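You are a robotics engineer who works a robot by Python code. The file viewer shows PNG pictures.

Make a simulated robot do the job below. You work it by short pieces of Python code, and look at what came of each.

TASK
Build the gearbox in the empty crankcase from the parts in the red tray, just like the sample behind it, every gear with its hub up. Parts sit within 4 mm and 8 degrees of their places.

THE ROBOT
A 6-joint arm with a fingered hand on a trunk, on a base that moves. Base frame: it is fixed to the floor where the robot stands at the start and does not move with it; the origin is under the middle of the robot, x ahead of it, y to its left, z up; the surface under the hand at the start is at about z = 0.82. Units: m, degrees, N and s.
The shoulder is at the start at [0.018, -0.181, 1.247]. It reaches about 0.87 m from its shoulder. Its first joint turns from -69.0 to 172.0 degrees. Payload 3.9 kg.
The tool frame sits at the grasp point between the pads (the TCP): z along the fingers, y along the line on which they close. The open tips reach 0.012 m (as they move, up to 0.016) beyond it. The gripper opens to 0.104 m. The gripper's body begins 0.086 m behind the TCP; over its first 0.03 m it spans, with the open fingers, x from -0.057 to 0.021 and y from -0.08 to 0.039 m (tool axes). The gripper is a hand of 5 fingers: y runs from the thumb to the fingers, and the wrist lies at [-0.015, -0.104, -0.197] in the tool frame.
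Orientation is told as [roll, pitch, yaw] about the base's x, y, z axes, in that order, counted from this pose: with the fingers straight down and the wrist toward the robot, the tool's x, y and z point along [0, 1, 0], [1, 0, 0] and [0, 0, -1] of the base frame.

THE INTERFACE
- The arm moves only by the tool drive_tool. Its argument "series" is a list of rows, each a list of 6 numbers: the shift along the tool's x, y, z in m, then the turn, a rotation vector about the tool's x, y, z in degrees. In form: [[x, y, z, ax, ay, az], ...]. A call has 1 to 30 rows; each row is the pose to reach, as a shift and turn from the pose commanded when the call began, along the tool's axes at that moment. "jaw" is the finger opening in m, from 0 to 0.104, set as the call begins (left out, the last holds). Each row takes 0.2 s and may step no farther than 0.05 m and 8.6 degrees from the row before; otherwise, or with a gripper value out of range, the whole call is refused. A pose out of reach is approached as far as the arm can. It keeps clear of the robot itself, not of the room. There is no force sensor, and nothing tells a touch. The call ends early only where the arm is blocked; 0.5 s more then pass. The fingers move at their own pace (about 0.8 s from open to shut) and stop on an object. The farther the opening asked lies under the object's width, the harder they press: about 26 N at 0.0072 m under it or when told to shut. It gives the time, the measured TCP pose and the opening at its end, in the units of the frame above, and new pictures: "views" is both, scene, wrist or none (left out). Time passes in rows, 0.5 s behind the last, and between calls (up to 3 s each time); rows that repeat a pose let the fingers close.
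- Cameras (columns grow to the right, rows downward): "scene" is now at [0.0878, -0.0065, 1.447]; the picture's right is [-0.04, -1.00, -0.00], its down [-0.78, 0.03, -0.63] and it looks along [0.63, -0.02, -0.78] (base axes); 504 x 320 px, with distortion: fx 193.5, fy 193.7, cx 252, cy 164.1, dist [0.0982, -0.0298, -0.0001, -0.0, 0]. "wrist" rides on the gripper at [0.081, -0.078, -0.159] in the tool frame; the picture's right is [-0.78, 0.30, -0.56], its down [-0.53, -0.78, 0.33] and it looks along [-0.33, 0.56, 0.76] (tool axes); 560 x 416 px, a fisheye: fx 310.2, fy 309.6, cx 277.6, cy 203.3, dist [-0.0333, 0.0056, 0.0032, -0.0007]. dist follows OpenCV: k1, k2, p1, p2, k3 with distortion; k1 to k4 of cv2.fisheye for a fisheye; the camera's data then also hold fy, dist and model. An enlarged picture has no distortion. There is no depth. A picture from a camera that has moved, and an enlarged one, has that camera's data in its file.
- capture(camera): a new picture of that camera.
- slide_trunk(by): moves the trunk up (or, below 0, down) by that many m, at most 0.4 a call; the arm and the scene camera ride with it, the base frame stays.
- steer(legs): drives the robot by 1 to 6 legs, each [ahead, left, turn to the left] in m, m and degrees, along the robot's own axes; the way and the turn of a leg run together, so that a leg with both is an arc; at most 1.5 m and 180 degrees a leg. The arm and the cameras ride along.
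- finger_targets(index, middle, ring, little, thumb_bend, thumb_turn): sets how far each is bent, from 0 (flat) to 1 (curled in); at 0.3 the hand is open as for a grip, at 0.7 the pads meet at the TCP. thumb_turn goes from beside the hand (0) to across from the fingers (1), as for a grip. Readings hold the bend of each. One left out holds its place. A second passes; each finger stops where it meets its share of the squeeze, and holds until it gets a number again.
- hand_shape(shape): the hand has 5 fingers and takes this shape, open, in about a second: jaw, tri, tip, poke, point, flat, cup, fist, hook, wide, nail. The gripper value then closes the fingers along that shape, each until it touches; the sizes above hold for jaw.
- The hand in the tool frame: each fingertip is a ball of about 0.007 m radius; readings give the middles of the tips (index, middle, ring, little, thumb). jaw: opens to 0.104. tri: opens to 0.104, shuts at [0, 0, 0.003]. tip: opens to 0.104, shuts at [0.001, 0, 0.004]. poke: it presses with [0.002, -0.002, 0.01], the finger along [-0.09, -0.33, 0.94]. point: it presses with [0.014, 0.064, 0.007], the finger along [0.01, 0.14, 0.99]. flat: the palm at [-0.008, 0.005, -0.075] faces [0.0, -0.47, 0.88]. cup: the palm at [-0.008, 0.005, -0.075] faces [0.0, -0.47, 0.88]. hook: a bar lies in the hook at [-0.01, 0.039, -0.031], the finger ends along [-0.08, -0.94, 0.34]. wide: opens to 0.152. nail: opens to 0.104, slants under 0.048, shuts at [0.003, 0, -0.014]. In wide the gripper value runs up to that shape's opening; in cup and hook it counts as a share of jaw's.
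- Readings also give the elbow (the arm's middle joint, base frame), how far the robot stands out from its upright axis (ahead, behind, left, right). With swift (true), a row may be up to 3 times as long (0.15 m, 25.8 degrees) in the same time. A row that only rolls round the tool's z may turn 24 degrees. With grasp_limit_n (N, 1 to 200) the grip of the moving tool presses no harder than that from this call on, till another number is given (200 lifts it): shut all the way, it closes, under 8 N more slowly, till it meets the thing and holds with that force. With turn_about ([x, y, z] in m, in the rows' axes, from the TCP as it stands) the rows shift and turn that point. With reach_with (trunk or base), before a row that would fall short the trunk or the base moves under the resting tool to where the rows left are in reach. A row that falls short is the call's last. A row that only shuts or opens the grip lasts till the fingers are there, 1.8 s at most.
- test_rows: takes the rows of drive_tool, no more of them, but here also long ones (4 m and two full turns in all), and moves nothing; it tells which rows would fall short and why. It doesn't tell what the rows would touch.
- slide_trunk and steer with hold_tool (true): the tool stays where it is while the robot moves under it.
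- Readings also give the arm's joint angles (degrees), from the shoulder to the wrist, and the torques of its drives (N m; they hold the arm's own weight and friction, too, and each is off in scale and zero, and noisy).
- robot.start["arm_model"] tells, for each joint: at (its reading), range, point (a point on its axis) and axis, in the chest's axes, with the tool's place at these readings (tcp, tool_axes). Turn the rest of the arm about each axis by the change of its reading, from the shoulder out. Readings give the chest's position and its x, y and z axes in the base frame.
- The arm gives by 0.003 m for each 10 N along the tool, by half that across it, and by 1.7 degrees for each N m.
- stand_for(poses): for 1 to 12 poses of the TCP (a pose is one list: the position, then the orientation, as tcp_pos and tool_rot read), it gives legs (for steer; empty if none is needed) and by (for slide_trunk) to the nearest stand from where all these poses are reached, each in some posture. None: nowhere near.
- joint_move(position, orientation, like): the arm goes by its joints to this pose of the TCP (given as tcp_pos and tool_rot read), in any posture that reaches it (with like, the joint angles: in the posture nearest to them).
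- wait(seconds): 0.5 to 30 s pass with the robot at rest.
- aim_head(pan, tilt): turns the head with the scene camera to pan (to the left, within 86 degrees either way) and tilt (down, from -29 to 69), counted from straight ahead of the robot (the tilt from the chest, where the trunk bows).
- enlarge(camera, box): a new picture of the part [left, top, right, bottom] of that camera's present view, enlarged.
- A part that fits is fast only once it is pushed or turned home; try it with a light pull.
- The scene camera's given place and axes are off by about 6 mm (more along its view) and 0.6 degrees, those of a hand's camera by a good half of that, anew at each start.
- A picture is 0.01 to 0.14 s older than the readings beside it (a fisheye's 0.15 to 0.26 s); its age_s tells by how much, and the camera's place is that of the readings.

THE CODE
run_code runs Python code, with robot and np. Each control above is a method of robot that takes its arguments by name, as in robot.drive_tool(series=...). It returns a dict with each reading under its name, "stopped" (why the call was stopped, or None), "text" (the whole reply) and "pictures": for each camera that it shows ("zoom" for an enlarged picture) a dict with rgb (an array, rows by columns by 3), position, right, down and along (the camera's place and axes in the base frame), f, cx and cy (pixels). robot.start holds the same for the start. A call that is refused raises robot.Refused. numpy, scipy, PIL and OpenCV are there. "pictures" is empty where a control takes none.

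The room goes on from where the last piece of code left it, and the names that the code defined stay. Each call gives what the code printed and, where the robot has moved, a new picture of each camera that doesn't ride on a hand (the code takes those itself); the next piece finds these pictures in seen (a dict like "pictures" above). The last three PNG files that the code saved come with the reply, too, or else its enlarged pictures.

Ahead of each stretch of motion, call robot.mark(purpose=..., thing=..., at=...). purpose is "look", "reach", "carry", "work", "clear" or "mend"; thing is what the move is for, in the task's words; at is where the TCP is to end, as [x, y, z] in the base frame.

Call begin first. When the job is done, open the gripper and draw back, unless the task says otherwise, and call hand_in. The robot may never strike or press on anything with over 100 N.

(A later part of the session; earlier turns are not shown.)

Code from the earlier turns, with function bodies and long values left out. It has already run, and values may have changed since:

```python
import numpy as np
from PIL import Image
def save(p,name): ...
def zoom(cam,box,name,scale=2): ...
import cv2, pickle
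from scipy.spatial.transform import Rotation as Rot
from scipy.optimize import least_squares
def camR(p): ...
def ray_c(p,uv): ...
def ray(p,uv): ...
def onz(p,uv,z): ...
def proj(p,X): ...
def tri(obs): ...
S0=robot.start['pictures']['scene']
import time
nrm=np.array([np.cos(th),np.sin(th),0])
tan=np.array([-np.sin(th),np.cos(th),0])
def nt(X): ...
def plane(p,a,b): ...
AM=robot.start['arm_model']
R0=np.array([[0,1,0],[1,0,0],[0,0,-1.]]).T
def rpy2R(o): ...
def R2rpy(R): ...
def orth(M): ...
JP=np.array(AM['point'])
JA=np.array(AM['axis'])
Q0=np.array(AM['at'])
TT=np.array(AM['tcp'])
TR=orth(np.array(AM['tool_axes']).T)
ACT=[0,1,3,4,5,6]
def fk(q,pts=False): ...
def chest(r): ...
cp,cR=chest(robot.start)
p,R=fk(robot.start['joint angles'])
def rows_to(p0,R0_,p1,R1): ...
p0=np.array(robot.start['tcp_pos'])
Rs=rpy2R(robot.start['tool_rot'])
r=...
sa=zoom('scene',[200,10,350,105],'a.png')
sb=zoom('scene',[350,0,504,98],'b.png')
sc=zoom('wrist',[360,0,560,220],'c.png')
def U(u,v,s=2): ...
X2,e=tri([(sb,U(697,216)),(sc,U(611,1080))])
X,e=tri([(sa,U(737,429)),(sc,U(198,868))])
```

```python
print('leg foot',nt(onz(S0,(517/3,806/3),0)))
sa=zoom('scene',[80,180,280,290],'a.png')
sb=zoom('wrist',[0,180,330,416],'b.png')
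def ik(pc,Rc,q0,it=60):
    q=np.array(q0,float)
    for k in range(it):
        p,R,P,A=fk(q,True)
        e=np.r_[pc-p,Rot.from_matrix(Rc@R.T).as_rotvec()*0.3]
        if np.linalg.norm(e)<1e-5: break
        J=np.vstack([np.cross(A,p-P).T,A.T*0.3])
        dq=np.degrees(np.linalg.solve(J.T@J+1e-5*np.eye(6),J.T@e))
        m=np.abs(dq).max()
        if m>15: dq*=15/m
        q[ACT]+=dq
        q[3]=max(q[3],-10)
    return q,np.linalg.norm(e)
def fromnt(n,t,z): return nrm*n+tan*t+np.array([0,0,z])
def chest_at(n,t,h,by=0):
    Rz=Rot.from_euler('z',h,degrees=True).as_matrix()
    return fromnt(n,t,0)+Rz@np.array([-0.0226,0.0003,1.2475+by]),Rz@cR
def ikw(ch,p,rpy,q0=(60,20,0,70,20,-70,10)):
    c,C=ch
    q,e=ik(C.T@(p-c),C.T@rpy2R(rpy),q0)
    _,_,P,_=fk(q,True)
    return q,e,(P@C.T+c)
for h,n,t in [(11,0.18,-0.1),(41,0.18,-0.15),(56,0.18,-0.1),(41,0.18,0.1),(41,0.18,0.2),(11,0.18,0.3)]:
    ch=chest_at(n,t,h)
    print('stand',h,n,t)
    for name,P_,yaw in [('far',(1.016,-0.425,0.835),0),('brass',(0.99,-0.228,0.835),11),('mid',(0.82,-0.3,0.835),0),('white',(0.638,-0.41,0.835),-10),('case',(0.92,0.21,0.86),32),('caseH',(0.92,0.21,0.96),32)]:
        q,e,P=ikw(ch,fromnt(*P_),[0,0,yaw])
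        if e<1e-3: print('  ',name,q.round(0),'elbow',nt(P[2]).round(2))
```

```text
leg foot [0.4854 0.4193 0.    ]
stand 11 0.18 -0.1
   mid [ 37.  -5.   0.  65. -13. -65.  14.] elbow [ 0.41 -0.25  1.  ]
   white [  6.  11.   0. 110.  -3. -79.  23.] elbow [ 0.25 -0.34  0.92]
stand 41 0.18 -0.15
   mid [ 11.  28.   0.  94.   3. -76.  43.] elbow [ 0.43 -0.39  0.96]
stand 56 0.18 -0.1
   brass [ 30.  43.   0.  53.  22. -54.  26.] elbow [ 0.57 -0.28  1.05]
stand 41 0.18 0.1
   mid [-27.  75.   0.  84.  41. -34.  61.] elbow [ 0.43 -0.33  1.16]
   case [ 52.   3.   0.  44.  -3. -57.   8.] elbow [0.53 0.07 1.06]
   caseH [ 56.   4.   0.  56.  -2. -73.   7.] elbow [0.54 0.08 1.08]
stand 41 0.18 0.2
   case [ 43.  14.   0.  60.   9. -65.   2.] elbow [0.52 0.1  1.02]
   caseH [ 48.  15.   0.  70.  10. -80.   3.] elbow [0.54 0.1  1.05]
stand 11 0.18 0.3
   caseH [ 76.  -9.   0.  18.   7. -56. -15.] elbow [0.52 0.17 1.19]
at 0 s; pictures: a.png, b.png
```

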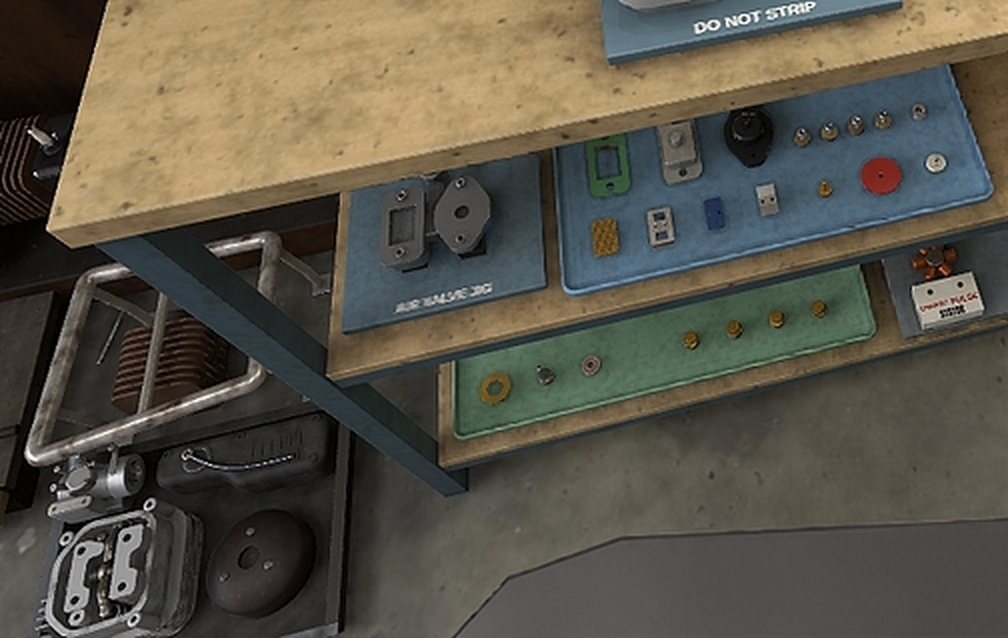

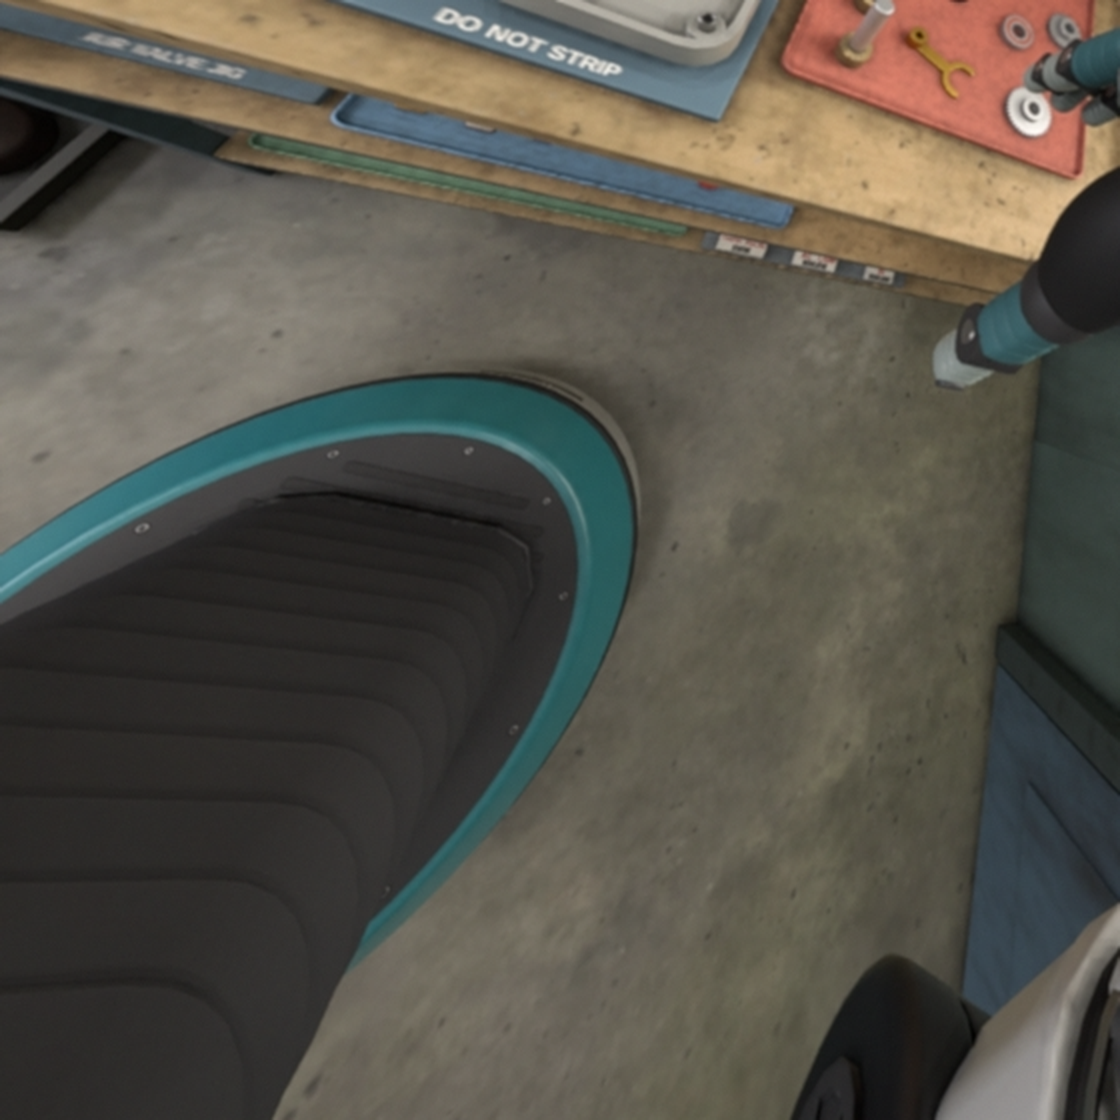

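```python
VIEWS=[]
STATE={'r':robot.start,'id':0}
BASEPIC={}
def basepic(cam):
    k=(cam,STATE['id'])
    if k not in BASEPIC:
        p=robot.capture(camera=cam)['pictures'][cam]; p=dict(p); p['cam']=cam;p['sid']=STATE['id'];p['rd']={a:b for a,b in STATE['r'].items() if a not in('pictures','text','arm_model')}
        p['base']=(np.array(p['position']),camR(p))
        BASEPIC[k]=p
    return BASEPIC[k]
def grab(cam,X,zoomf=6,tag=''):
    b=basepic(cam); u=proj(b,np.array(X,float))
    H,W=b['rgb'].shape[:2]
    w=W/zoomf; h=(H/zoomf if cam=='scene' else W/zoomf)
    l=np.clip(u[0]-w/2,0,W-w);t=np.clip(u[1]-h/2,0,H-h)
    p=dict(robot.enlarge(camera=cam,box=[int(round(l)),int(round(t)),int(round(l+w)),int(round(t+h))])['pictures']['zoom'])
    p['cam']=cam;p['sid']=STATE['id'];p['base']=b['base'];p['rd']=b['rd'];p['tag']=tag;p['vid']=len(VIEWS)
    VIEWS.append(p);return p
t0=time.time()
g=grab('wrist',fromnt(0.65,-0.03,0.87),6,'sample');print({a:b for a,b in g.items() if a not in('rgb','rd')},g['rgb'].shape)
g2=grab('scene',fromnt(0.65,-0.05,0.87),6,'sample');print({a:b for a,b in g2.items() if a not in('rgb','rd')},g2['rgb'].shape)
print(time.time()-t0)
# base outline check
for z in (0.2,0.25,0.3):
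    P=onz(sb,[U(0,555),U(200,440),U(450,373),U(590,410),U(637,510),U(590,680),U(480,840),U(365,950)],z)
    print(z,np.hypot(P[:,0],P[:,1]))
for n in (0.55,0.72,0.88,1.02):
    for t in (-0.45,-0.25,-0.05,0.15,0.33):
        grab('scene',fromnt(n,t,0.82),4,'table')
        u=proj(basepic('wrist'),fromnt(n,t,0.82))
        if 0<u[0]<560 and 0<u[1]<416: grab('wrist',fromnt(n,t,0.82),4,'table')
print(len(VIEWS),time.time()-t0)
Image.fromarray(g['rgb']).save('a.png');Image.fromarray(g2['rgb']).save('b.png')
```

```text
{'position': array([ 0.4197, -0.1057,  1.2234]), 'right': array([ 0.2951, -0.777 ,  0.5559]), 'down': array([-0.7781, -0.5331, -0.3322]), 'along': array([ 0.5546, -0.3346, -0.7619]), 'f': 753.7, 'cx': 1011.0, 'cy': 710.0, 'age_s': 0.214, 'cam': 'wrist', 'sid': 0, 'base': (array([ 0.4197, -0.1057,  1.2234]), array([[ 0.2951, -0.7781,  0.5546],
       [-0.7771, -0.5331, -0.3346],
       [ 0.556 , -0.3322, -0.7619]])), 'tag': 'sample', 'vid': 0} (560, 560, 3)
{'position': array([ 0.0878, -0.0065,  1.447 ]), 'right': array([-0.0354, -0.9994, -0.0013]), 'down': array([-0.7786,  0.0284, -0.6269]), 'along': array([ 0.6266, -0.0212, -0.7791]), 'f': 1171.7, 'cx': 401.0, 'cy': 265.1, 'age_s': 0.019, 'cam': 'scene', 'sid': 0, 'base': (array([ 0.0878, -0.0065,  1.447 ]), array([[-0.0354, -0.7786,  0.6266],
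       [-0.9994,  0.0284, -0.0212],
       [-0.0013, -0.6269, -0.7791]])), 'tag': 'sample', 'vid': 1} (319, 504, 3)
3.6075360774993896
0.2 [0.2688 0.268  0.2751 0.2826 0.2828 0.2785 0.2795 0.2765]
0.25 [0.2552 0.2631 0.2801 0.2899 0.2862 0.2719 0.2632 0.2543]
0.3 [0.2436 0.2597 0.2854 0.2972 0.2901 0.2668 0.2488 0.2338]
34 26.99160599708557
at 0 s; pictures: a.png, b.png
```

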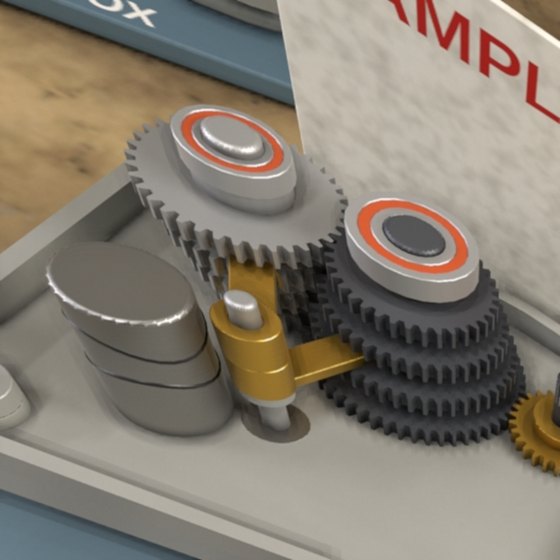

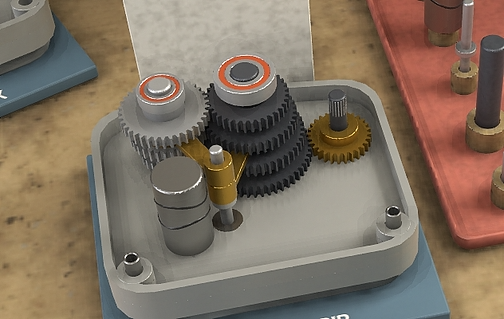

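```python
# corrected views: CAL[cam]=6-vector in camera axes (shift, rotvec rad); ADJ[(cam,sid)] likewise
CAL={'scene':np.zeros(6),'wrist':np.zeros(6)};ADJ={}
def corr(v,cal=None,adj=None):
    c=(CAL if cal is None else cal)[v['cam']]+(ADJ if adj is None else adj).get((v['cam'],v['sid']),np.zeros(6))
    bp,bR=v['base']
    D=bR@Rot.from_rotvec(c[3:]).as_matrix()@bR.T
    R=D@camR(v)
    o=dict(v);o['position']=bp+bR@c[:3];o['right'],o['down'],o['along']=R.T
    return o
def ortho(v,z,n0,n1,t0,t1,res):
    ns=np.arange(n1,n0,-res);ts=np.arange(t1,t0,-res)
    N,T=np.meshgrid(ns,ts,indexing='ij')
    X=N[...,None]*nrm+T[...,None]*tan+np.array([0,0,z])
    u=proj(v,X.reshape(-1,3)).reshape(N.shape+(2,)).astype(np.float32)
    im=cv2.remap(v['rgb'],u[...,0],u[...,1],cv2.INTER_CUBIC)
    H,W=v['rgb'].shape[:2]
    front=((X-v['position'])@np.array(v['along']))>0.02
    m=(u[...,0]>2)&(u[...,0]<W-3)&(u[...,1]>2)&(u[...,1]<H-3)&front
    im[~m]=0
    return im,m,X
def mosaic(vs,z,box,res):
    out=None
    for v in vs:
        im,m,X=ortho(corr(v),z,*box,res)
        if out is None: out=im.copy();M=m.copy()
        else: out[m]=im[m];M|=m
    return out,M,X
box=(0.45,1.1,-0.6,0.45)
A,MA,XX=mosaic([v for v in VIEWS if v['cam']=='scene' and v['tag']=='table'],0.82,box,0.001)
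B,MB,_=mosaic([v for v in VIEWS if v['cam']=='wrist' and v['tag']=='table'],0.82,box,0.001)
Image.fromarray(np.vstack([A,B])).save('a.png')
```

```text
at 0 s; pictures: a.png
```

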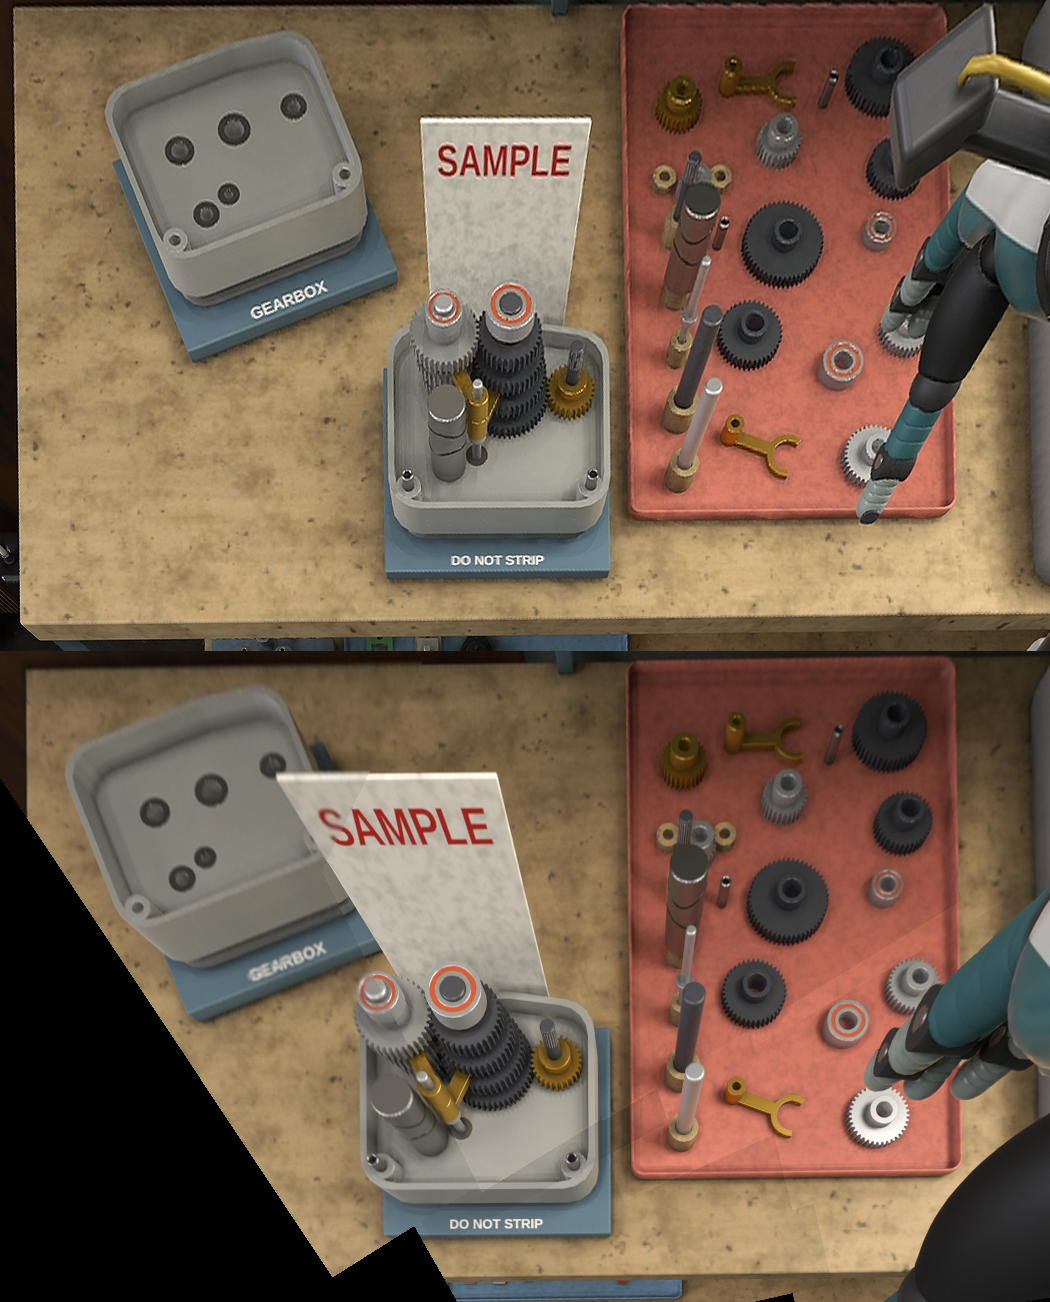

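```python
def tablemask(im):
    h=cv2.cvtColor(cv2.GaussianBlur(im,(0,0),2),cv2.COLOR_RGB2HSV)
    return (h[...,0]>=13)&(h[...,0]<=24)&(h[...,1]>60)&(h[...,1]<150)&(h[...,2]>60)
def hp(im,s1=1.0,s2=6):
    g=np.log(im.astype(np.float32).mean(2)+5)
    return cv2.GaussianBlur(g,(0,0),s1)-cv2.GaussianBlur(g,(0,0),s2)
def subpix(r):
    _,mx,_,(x,y)=cv2.minMaxLoc(r)
    if x in(0,r.shape[1]-1) or y in(0,r.shape[0]-1): return None
    dx=0.5*(r[y,x-1]-r[y,x+1])/(r[y,x-1]-2*mx+r[y,x+1]);dy=0.5*(r[y-1,x]-r[y+1,x])/(r[y-1,x]-2*mx+r[y+1,x])
    return x+dx,y+dy,mx
def matchmos(A,MA,B,MB,hw=16,sr=14,step=20,thr=0.75):
    a=hp(A);b=hp(B)
    ma=cv2.erode((MA&tablemask(A)).astype(np.uint8),np.ones((9,9)))>0;mb=cv2.erode((MB&tablemask(B)).astype(np.uint8),np.ones((9,9)))>0
    out=[]
    for y in range(hw+sr,A.shape[0]-hw-sr,step):
        for x in range(hw+sr,A.shape[1]-hw-sr,step):
            if ma[y-hw:y+hw+1,x-hw:x+hw+1].mean()<0.995 or not mb[y,x]: continue
            r=cv2.matchTemplate(b[y-hw-sr:y+hw+sr+1,x-hw-sr:x+hw+sr+1],a[y-hw:y+hw+1,x-hw:x+hw+1],cv2.TM_CCOEFF_NORMED)
            s=subpix(r)
            if s is None or s[2]<thr: continue
            xx,yy=x+s[0]-sr,y+s[1]-sr
            if mb[int(yy)-hw:int(yy)+hw+1,int(xx)-hw:int(xx)+hw+1].mean()<0.99: continue
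            out.append((x,y,xx,yy,s[2]))
    return np.array(out)
ZT=0.82
def pix2X(x,y,box,res,z): return np.outer(box[1]-y*res,nrm)+np.outer(box[3]-x*res,tan)+[0,0,z]
def basepose(key,cal=None,adj=None):
    bp,bR=BASEPIC[key]['base'];c=(CAL if cal is None else cal)[key[0]]+(ADJ if adj is None else adj).get(key,np.zeros(6))
    return bp+bR@c[:3],bR@Rot.from_rotvec(c[3:]).as_matrix()
def tocam(key,X):
    p,R=basepose(key);c=(X-p)@R;return c/np.linalg.norm(c,axis=1)[:,None]
M=matchmos(A,MA,B,MB);print(len(M),np.median(M[:,2:4]-M[:,:2],0))
PAIRS={}
PAIRS[(('scene',0),('wrist',0))]=(tocam(('scene',0),pix2X(M[:,0],M[:,1],box,0.001,0.82)),tocam(('wrist',0),pix2X(M[:,2],M[:,3],box,0.001,0.82)))
def hit(key,d,z,cal=None,adj=None):
    p,R=basepose(key,cal,adj);D=d@R.T;return p+D*((z-p[2])/D[:,2])[:,None]
def res0(x):
    cal={'scene':x[:6],'wrist':x[6:12]};z=x[12]
    (k1,k2),(d1,d2)=list(PAIRS.items())[0]
    e=(hit(k1,d1,z,cal,{})-hit(k2,d2,z,cal,{}))[:,:2].ravel()/0.0003
    return np.r_[e,x[:3]/0.004,x[3:6]/np.radians(0.4),x[6:9]/0.002,x[9:12]/np.radians(0.22),(z-0.82)/0.005]
s=least_squares(res0,np.r_[np.zeros(12),0.82],loss='soft_l1')
print(s.x[:3],np.degrees(s.x[3:6]),s.x[6:9],np.degrees(s.x[9:12]),s.x[12],np.std(s.fun[:-13])*0.3)
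CAL={'scene':s.x[:6].copy(),'wrist':s.x[6:12].copy()};ZT=s.x[12]
```

```text
144 [6.3962 7.4569]
[0.0009 0.0043 0.0086] [ 0.3171  0.4428 -0.0372] [ 0.0001 -0.0003 -0.0004] [0.1187 0.0003 0.0793] 0.8312541053295273 0.8403636947077425
at 0 s; pictures: none, as the robot has not moved
```

```python
e=s.fun[:-13].reshape(-1,2)*0.3
print(np.percentile(np.linalg.norm(e,axis=1),[25,50,75,90,97]))
im=A.copy()
for m,ee in zip(M,e):
    v=np.array([-(ee@tan[:2]),-(ee@nrm[:2])])*30
    cv2.line(im,(int(m[0]),int(m[1])),(int(m[0]+v[0]),int(m[1]+v[1])),(255,0,0),1);cv2.circle(im,(int(m[0]),int(m[1])),2,(0,0,255),-1)
Image.fromarray(im).save('a.png')
```

```text
[0.0796 0.1454 0.2478 0.5093 0.9873]
at 0 s; pictures: a.png
```

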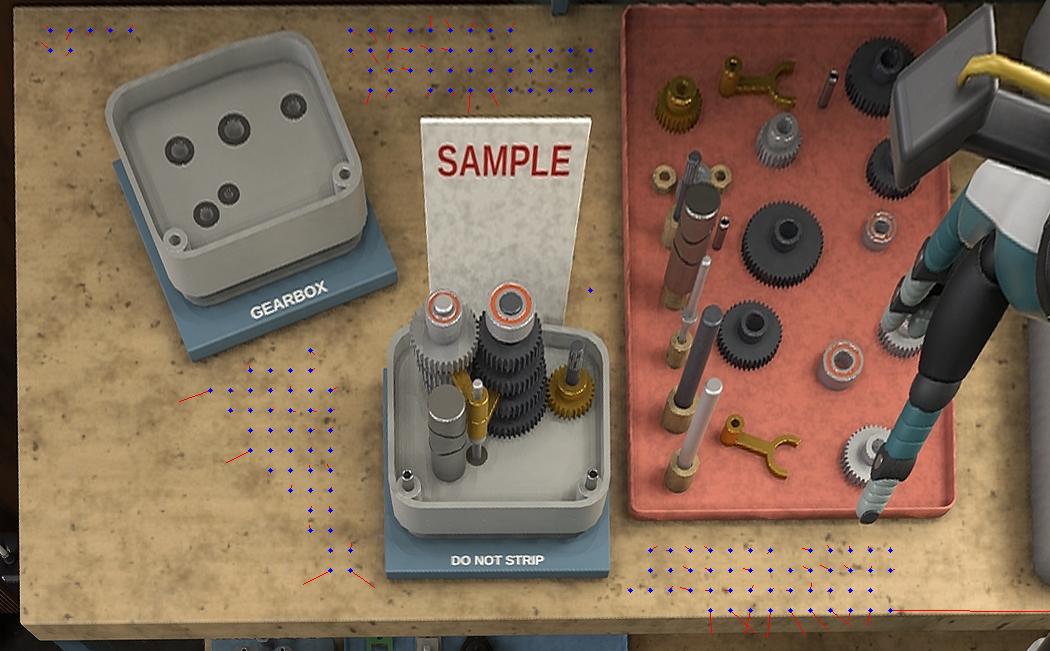

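```python
for n in (0.64,0.76,0.88,1.0):
    for t in (-0.25,-0.40):
        grab('scene',fromnt(n,t,0.83),6,'tray');grab('wrist',fromnt(n,t,0.83),6,'tray')
grab('scene',fromnt(0.92,0.2,0.85),6,'case');grab('wrist',fromnt(0.92,0.2,0.85),6,'case')
for n,t in[(0.6,-0.1),(0.6,0.0),(0.68,-0.1)]:grab('wrist',fromnt(n,t,0.86),6,'sample')
def V(cam=None,tag=None,sid=None): return [v for v in VIEWS if (cam is None or v['cam']==cam) and (tag is None or v['tag']==tag) and (sid is None or v['sid']==sid)]
box=(0.58,1.08,-0.50,-0.17)
A,MA,_=mosaic(V('scene','tray'),0.83,box,0.0005);B,MB,_=mosaic(V('wrist','table')+V('wrist','tray'),0.83,box,0.0005)
Image.fromarray(np.hstack([A,B])).save('a.png');print(A.shape)
```

```text
(1001, 660, 3)
at 0 s; pictures: a.png
```

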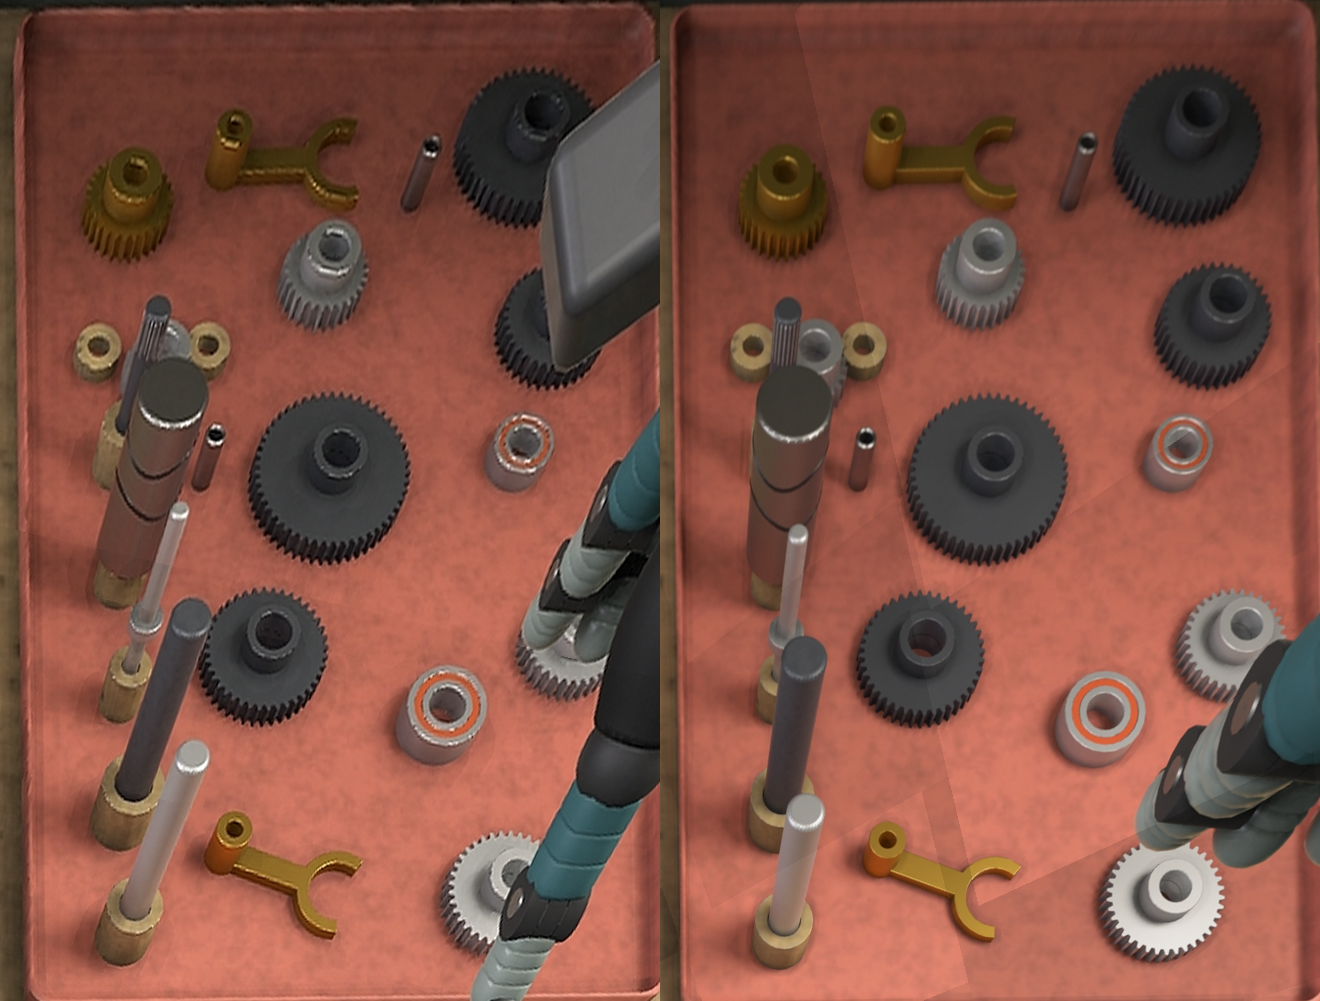

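```python
from scipy.ndimage import map_coordinates
def circ(c,r,a,ax=None):
    e1=np.array([1.,0,0]);e2=np.array([0,1.,0])
    if ax is not None:
        ax=np.array(ax)/np.linalg.norm(ax);e1=e1-ax*(e1@ax);e1/=np.linalg.norm(e1);e2=np.cross(ax,e1)
    return np.array(c)+r*(np.outer(np.cos(a),e1)+np.outer(np.sin(a),e2))
def gimg(v):
    if '_g' not in v: v['_g']=cv2.GaussianBlur(v['rgb'].astype(np.float32),(0,0),0.8)
    return v['_g']
def edges(v,u,nv,sr,pol=0,thr=3.0):
    g=gimg(v);H,W=g.shape[:2]
    s=np.arange(-sr-1,sr+1.01,0.5)
    P=u[:,None,:]+nv[:,None,:]*s[None,:,None]
    ok=(P[...,0].min(1)>1)&(P[...,0].max(1)<W-2)&(P[...,1].min(1)>1)&(P[...,1].max(1)<H-2)
    prof=np.stack([map_coordinates(g[...,c],[P[...,1],P[...,0]],order=1,mode='nearest') for c in range(3)],-1)
    d=prof[:,2:]-prof[:,:-2]
    if np.ndim(pol)==1: m=d@np.array(pol,float)
    elif pol==0: m=np.linalg.norm(d,axis=2)/1.732
    else: m=pol*d.mean(2)
    k=m[:,1:-1].argmax(1)+1;i=np.arange(len(u))
    a,b,c=m[i,k-1],m[i,k],m[i,k+1]
    den=a-2*b+c;off=np.where(den<-1e-6,0.5*(a-c)/np.minimum(den,-1e-6),0)
    ok&=(b>thr)&(b>=a)&(b>=c)
    return u+nv*(s[1:-1][k]+0.5*np.clip(off,-1,1))[:,None],ok,b
def arcang(v,c,arc,n=72):
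    # arc in degrees about the direction toward the camera (0 = near side)
    a0=np.arctan2(v['position'][1]-c[1],v['position'][0]-c[0])
    if arc is None: arc=[(-180,175)]
    return np.concatenate([a0+np.radians(np.arange(l,h+0.1,360/n)) for l,h in arc])
def fitcirc(views,model,x0,srs=(5,3,2,1.5),prior=None,thr=3.0,verbose=True):
    """model(x)-> list of (centre,r,arc,pol[,axis])"""
    x=np.array(x0,float);cv=[corr(v) for v in views]
    for v,c in zip(views,cv): c['_g']=gimg(v)
    for sr in srs:
        obs=[]
        for j,m in enumerate(model(x)):
            c,r,arc,pol=m[:4];ax=m[4] if len(m)>4 else None
            for vi,v in enumerate(cv):
                aa=arc.get(v['cam'],[]) if isinstance(arc,dict) else arc
                if aa==[]: continue
                a=arcang(v,c,aa);u=proj(v,circ(c,r,a,ax));tg=proj(v,circ(c,r,a+0.01,ax))-u
                nv=np.c_[tg[:,1],-tg[:,0]];nv/=np.linalg.norm(nv,axis=1)[:,None]
                nv*=np.sign(((u-proj(v,np.array(c)))*nv).sum(1))[:,None]
                e,ok,b=edges(v,u,nv,sr,pol,thr)
                if ok.sum(): obs.append((j,v,a[ok],e[ok],nv[ok]))
        def res(x):
            ms=model(x);out=[]
            for j,v,a,e,nv in obs:
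                m=ms[j];out.append(((proj(v,circ(m[0],m[1],a,m[4] if len(m)>4 else None))-e)*nv).sum(1))
            if prior is not None: out.append(prior(x))
            return np.concatenate(out)
        s=least_squares(res,x,loss='cauchy',f_scale=0.3*sr if sr>2 else 0.5,x_scale=1e-3,diff_step=None);x=s.x
    if verbose: print('   n',len(s.fun),'med px',round(float(np.median(np.abs(s.fun))),2),'inl',round(float((np.abs(s.fun)<0.7).mean()),2))
    return x
def draw(v,cs,scale=2,crop=None,pts=(),lines=()):
    c=corr(v);im=cv2.resize(v['rgb'],None,fx=scale,fy=scale,interpolation=cv2.INTER_CUBIC)
    f=lambda X:((proj(c,X)+0.5)*scale-0.5)
    cols=[(0,255,0),(0,255,255),(255,0,255),(255,255,0),(80,120,255)]
    for i,m in enumerate(cs):
        u=f(circ(m[0],m[1],np.linspace(0,2*np.pi,60),m[4] if len(m)>4 else None))
        for q in u:
            if abs(q).max()<5000: cv2.circle(im,(int(q[0]*16),int(q[1]*16)),12,cols[i%5],-1,cv2.LINE_AA,4)
    for X in pts:
        q=f(np.array(X))
        if abs(q).max()<5000: cv2.drawMarker(im,(int(round(q[0])),int(round(q[1]))),(255,0,0),cv2.MARKER_CROSS,10,1)
    for L in lines:
        q=f(np.array(L));cv2.polylines(im,[(q*16).astype(np.int32)],False,(0,255,0),1,cv2.LINE_AA,4)
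    return im
def show(ims,name='a.png'):
    H=max(i.shape[0] for i in ims)
    Image.fromarray(np.hstack([np.pad(i,((0,H-i.shape[0]),(0,0),(0,0))) for i in ims])).save(name)
SM={}
for k,(a,b) in dict(L=((231,133),(159,83)),D=((414,235),(243,71)),rod=((239,302),(215,150)),drum=((121,283),(177,176))).items():
    X,e=tri([(corr(g),a),(corr(g2),b)]);SM[k]=X;print(k,nt(X),e[0])
X,e=tri([(corr(g),(276,422)),(corr(g2),(227,219))]);print('floor',nt(X),e[0])
OR=np.array([1,-0.5,-0.5])
xD=fitcirc([g,g2],lambda x:[(x[:3],x[3],None,-OR),(x[:3],x[4],None,OR)],[*SM['D'],0.016,0.012]);print(nt(xD[:3]),xD[3:])
xL=fitcirc([g,g2],lambda x:[(x[:3],x[3],None,-OR),(x[:3],x[4],[(-90,90)],OR)],[*(SM['L']-[0,0,0.003]),0.012,0.0095]);print(nt(xL[:3]),xL[3:])
cs=[(xD[:3],xD[3]),(xD[:3],xD[4]),(xL[:3],xL[3]),(xL[:3],xL[4])]
def ruler(p,z0,z1,off): return [[p[0]+off[0],p[1]+off[1],z] for z in np.arange(z0,z1,0.005)]
show([draw(g,cs)],'a.png');show([draw(g2,cs,3)],'b.png')
```

```text
L [ 0.644  -0.0078  0.9516] 0.00016528503397383464
D [ 0.6458 -0.0595  0.9495] 0.00011077570931193897
rod [ 0.592  -0.0336  0.9389] 0.00012049775631167547
drum [ 0.5818 -0.0087  0.9338] 0.000599918964078161
floor [ 0.5919 -0.034   0.8766] 0.0003173973961440183
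   n 288 med px 0.14 inl 1.0
[ 0.6452 -0.0598  0.9492] [0.0158 0.0125]
   n 218 med px 0.15 inl 1.0
[ 0.6447 -0.0072  0.9474] [0.0121 0.0099]
at 0 s; pictures: a.png, b.png
```

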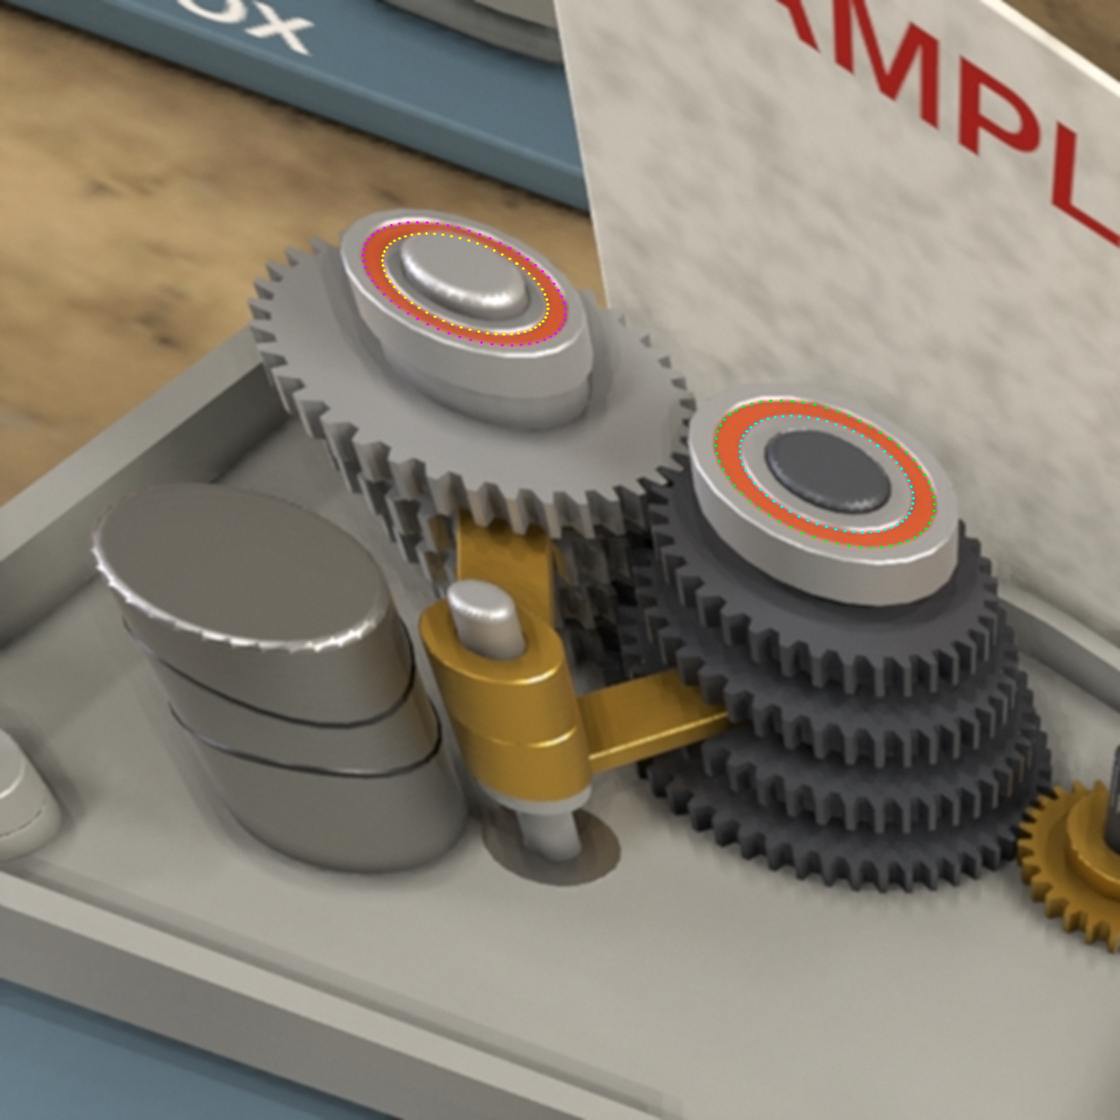

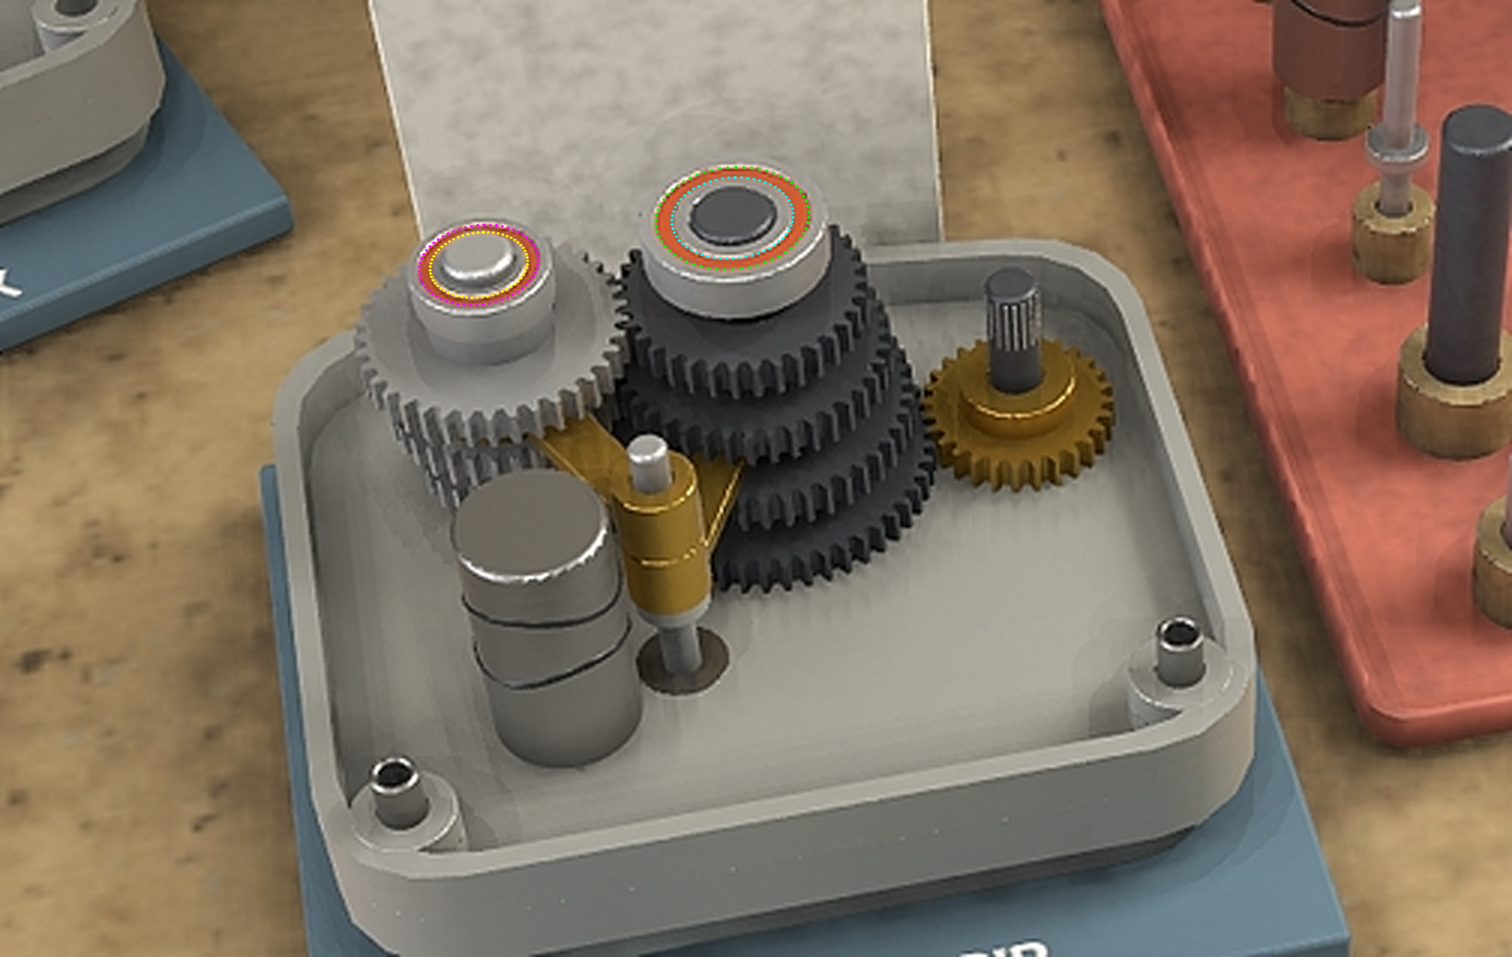

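```python
def mp(x,y): return pix2X(np.array([x],float),np.array([y],float),(0.58,1.08,-0.50,-0.17),0.0005,0.83)[0]
cS=corr(basepic('scene'));cW=corr(basepic('wrist'))
def trim(a,b):
    X,e=tri([(cS,proj(cS,mp(*a))),(cW,proj(cW,mp(b[0]-660,b[1])))]);return X
TP={}
for k,(a,b) in dict(Lsh=((193,757),(805,811)),Dsh=((191,618),(805,657)),rod=((179,511),(798,533)),drum=((173,396),(793,403)),kick=((159,308),(787,310)),bigB=((448,706),(1105,712)),D3=((273,632),(925,638)),D1=((341,451),(994,452)),f1=((235,829),(886,840)),fTip=((360,857),(1017,864)),dow=((216,436),(866,437))).items():
    TP[k]=trim(a,b);print(k,nt(TP[k]))
def best(X,cam,sid=None,tag=None):
    bs=None
    for v in V(cam,tag,sid):
        c=corr(v);u=proj(c,np.array(X));H,W=v['rgb'].shape[:2]
        m=min(u[0],W-u[0],u[1],H-u[1])
        sc=min(m,90)*v['f']**2
        if m>0 and (bs is None or sc>bs[0]): bs=(sc,v)
    return bs[1]
vs=[grab('scene',TP['bigB']),grab('wrist',TP['bigB'])]
xB=fitcirc(vs,lambda x:[(x[:3],x[3],None,-OR),(x[:3],x[4],None,OR)],[*TP['bigB'],0.0158,0.0125]);print(nt(xB[:3]),xB[3:])
x=fitcirc(vs,lambda x:[(xB[:3],x[0],[(100,260)],0),(xB[:3]-[0,0,x[1]],x[0],[(-70,70)],0),(xB[:3],x[2],None,0)],[0.02,0.012,0.009]);print(x)
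cs=[(xB[:3],x[0]),(xB[:3]-[0,0,x[1]],x[0]),(xB[:3],x[2])]
def crop(v,cs,X,half,scale=3,**k):
    im=draw(v,cs,scale,**k);c=corr(v);u=(proj(c,np.array(X))+0.5)*scale
    h=int(half*v['f']/((np.array(X)-c['position'])@c['along'])*scale)
    im=np.pad(im,((h,h),(h,h),(0,0)));x,y=int(u[0])+h,int(u[1])+h
    return im[max(y-h,0):y+h,max(x-h,0):x+h]
def cropn(v,cs,X,half,size=500,**k):
    c=corr(v);sc=size/(2*half*v['f']/((np.array(X)-c['position'])@c['along']))
    return crop(v,cs,X,half,max(round(sc*4)/4,0.5),**k)
ims=[cropn(v,cs,xB[:3],0.03) for v in vs]
vs=[grab('scene',TP['D3']),grab('wrist',TP['D3'])]
x=fitcirc(vs,lambda x:[(x[:3],x[3],None,0),(x[:3],x[4],None,0)],[*TP['D3'],0.0125,0.009]);print(nt(x[:3]),x[3:])
cs=[(x[:3],x[3]),(x[:3],x[4]),(x[:3]-[0,0,0.008],x[3]),(x[:3]-[0,0,0.008],0.0315),(x[:3]-[0,0,0.016],0.0315)]
show(ims);show([cropn(v,cs,x[:3],0.045,700) for v in vs],'b.png')
```

```text
Lsh [ 0.6066 -0.2288  0.9242]
Dsh [ 0.667  -0.2289  0.9224]
rod [ 0.7249 -0.2276  0.9123]
drum [ 0.778  -0.2259  0.9104]
kick [ 0.8359 -0.2253  0.8955]
bigB [ 0.7117 -0.385   0.8446]
D3 [ 0.7402 -0.2962  0.8518]
D1 [ 0.824  -0.3275  0.8549]
f1 [ 0.6448 -0.2777  0.852 ]
fTip [ 0.6398 -0.3433  0.8426]
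dow [ 0.8299 -0.2673  0.8558]
   n 288 med px 0.12 inl 1.0
[ 0.7122 -0.3845  0.8445] [0.0158 0.0125]
   n 259 med px 0.17 inl 0.92
[0.0194 0.01   0.0088]
   n 265 med px 0.2 inl 0.97
[ 0.742  -0.2972  0.8502] [0.0131 0.0089]
at 0 s; pictures: a.png, b.png
```

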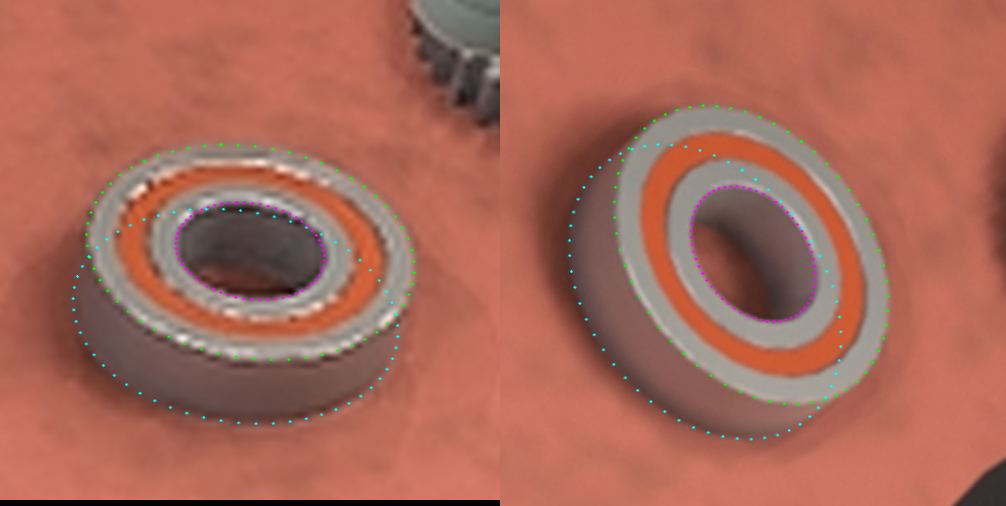

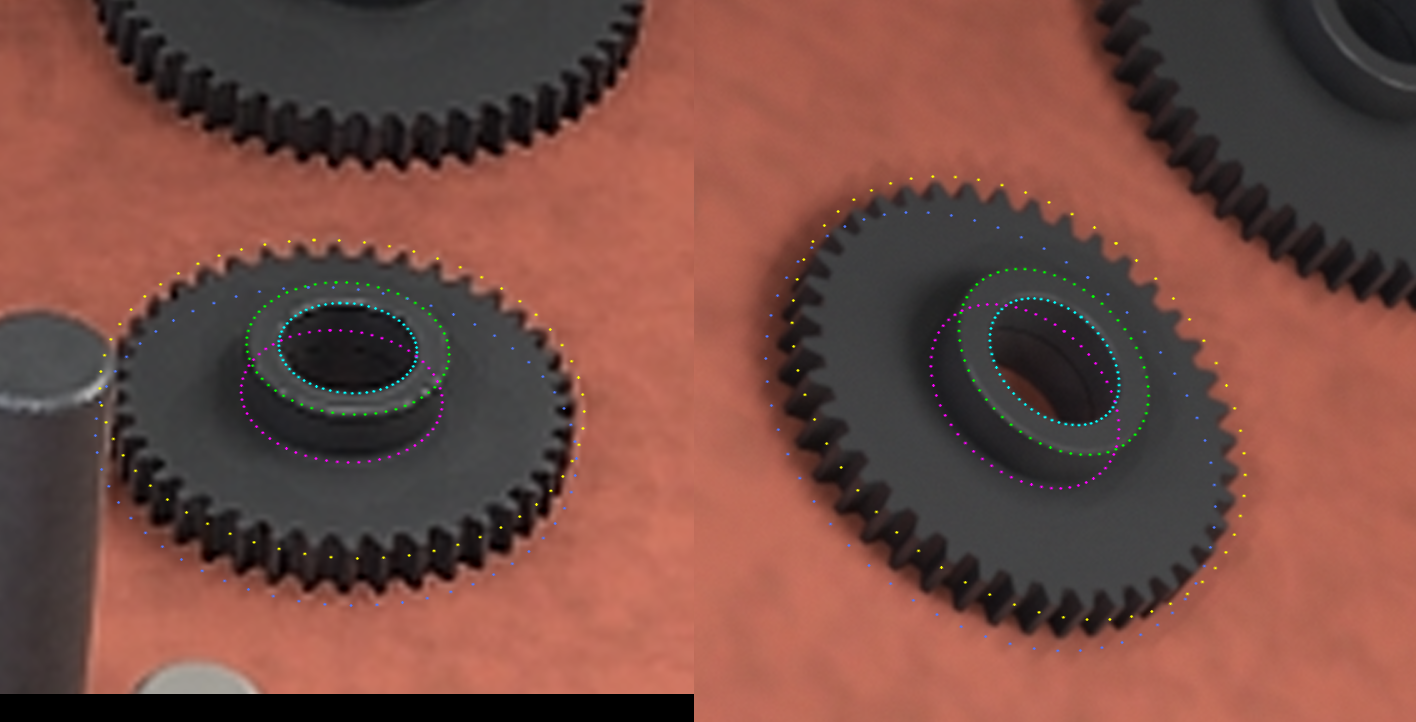

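```python
def mp0(x,y): return pix2X(np.array([x],float),np.array([y],float),(0.45,1.1,-0.6,0.45),0.001,0.82)[0]
rS=basepic('scene');rW=basepic('wrist')
def tri0(a,b):
    X,e=tri([(cS,proj(rS,mp0(*a))),(cW,proj(rW,mp0(b[0],b[1]-651)))]);return X
for k,(a,b) in dict(cardL=((421,118),(277,773)),cardR=((591,118),(497,773)),bL=((179,150),(154,812)),bD=((234,129),(211,790)),bK=((293,106),(273,765)),bR=((228,194),(205,857)),bM=((206,214),(182,879)),dw1=((175,240),(138,907)),sdw1=((407,476),(373,1160)),sdw2=((593,476),(572,1159)),skick=((577,345),(547,1026))).items():
    TP[k]=tri0(a,b);print(k,nt(TP[k]))
for uv in [(445/3,893/3),(445/3,765/3),(245/3,950/3),(250/3,795/3)]: print('floor',nt(onz(cS,uv,0.03)))
vs=V('scene','case')+[grab('wrist',TP['bR'])]
BO={}
for k,r in dict(bL=0.014,bD=0.015,bK=0.012,bR=0.010,bM=0.012).items():
    x=fitcirc(vs,lambda x:[([x[0],x[1],0.8766],x[2],None,1)],[*onz(cS,proj(cS,TP[k]),0.8766)[:2],r]);BO[k]=np.array([x[0],x[1],0.8766,x[2]]);print(k,nt(BO[k][:3]),x[2])
d=BO['bL']-BO['bK'];print(np.degrees(np.arctan2(d[1],d[0]))-90,np.linalg.norm((BO['bL']-BO['bD'])[:2]))
show([draw(vs[0],[(b[:3],b[3]) for b in BO.values()],3)],'a.png')
show([draw(vs[1],[(b[:3],b[3]) for b in BO.values()],2)],'b.png')
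```

```text
cardL [0.7025 0.0053 1.0109]
cardR [ 0.7028 -0.1112  1.0109]
bL [0.8659 0.2317 0.8764]
bD [0.885  0.1824 0.8764]
bK [0.9084 0.1299 0.875 ]
bR [0.8278 0.1884 0.8755]
bM [0.8083 0.2077 0.8762]
dw1 [0.7692 0.2297 0.889 ]
sdw1 [0.5527 0.0263 0.8999]
sdw2 [ 0.5535 -0.1338  0.8995]
skick [ 0.6456 -0.1174  0.9186]
floor [0.3659 0.5192 0.03  ]
floor [0.6049 0.5461 0.03  ]
floor [0.369  0.8545 0.03  ]
floor [0.6465 0.923  0.03  ]
   n 144 med px 0.16 inl 0.99
bL [0.8652 0.231  0.8766] 0.013014667754322098
   n 144 med px 0.13 inl 0.99
bD [0.8845 0.1823 0.8766] 0.014455987182341574
   n 141 med px 0.13 inl 0.96
bK [0.9057 0.129  0.8766] 0.011571216477549268
   n 144 med px 0.16 inl 1.0
bR [0.8262 0.1873 0.8766] 0.009627161624281339
   n 144 med px 0.18 inl 0.99
bM [0.8079 0.2072 0.8766] 0.011550078847380641
32.74273099462012 0.052449989202568104
at 0 s; pictures: a.png, b.png
```

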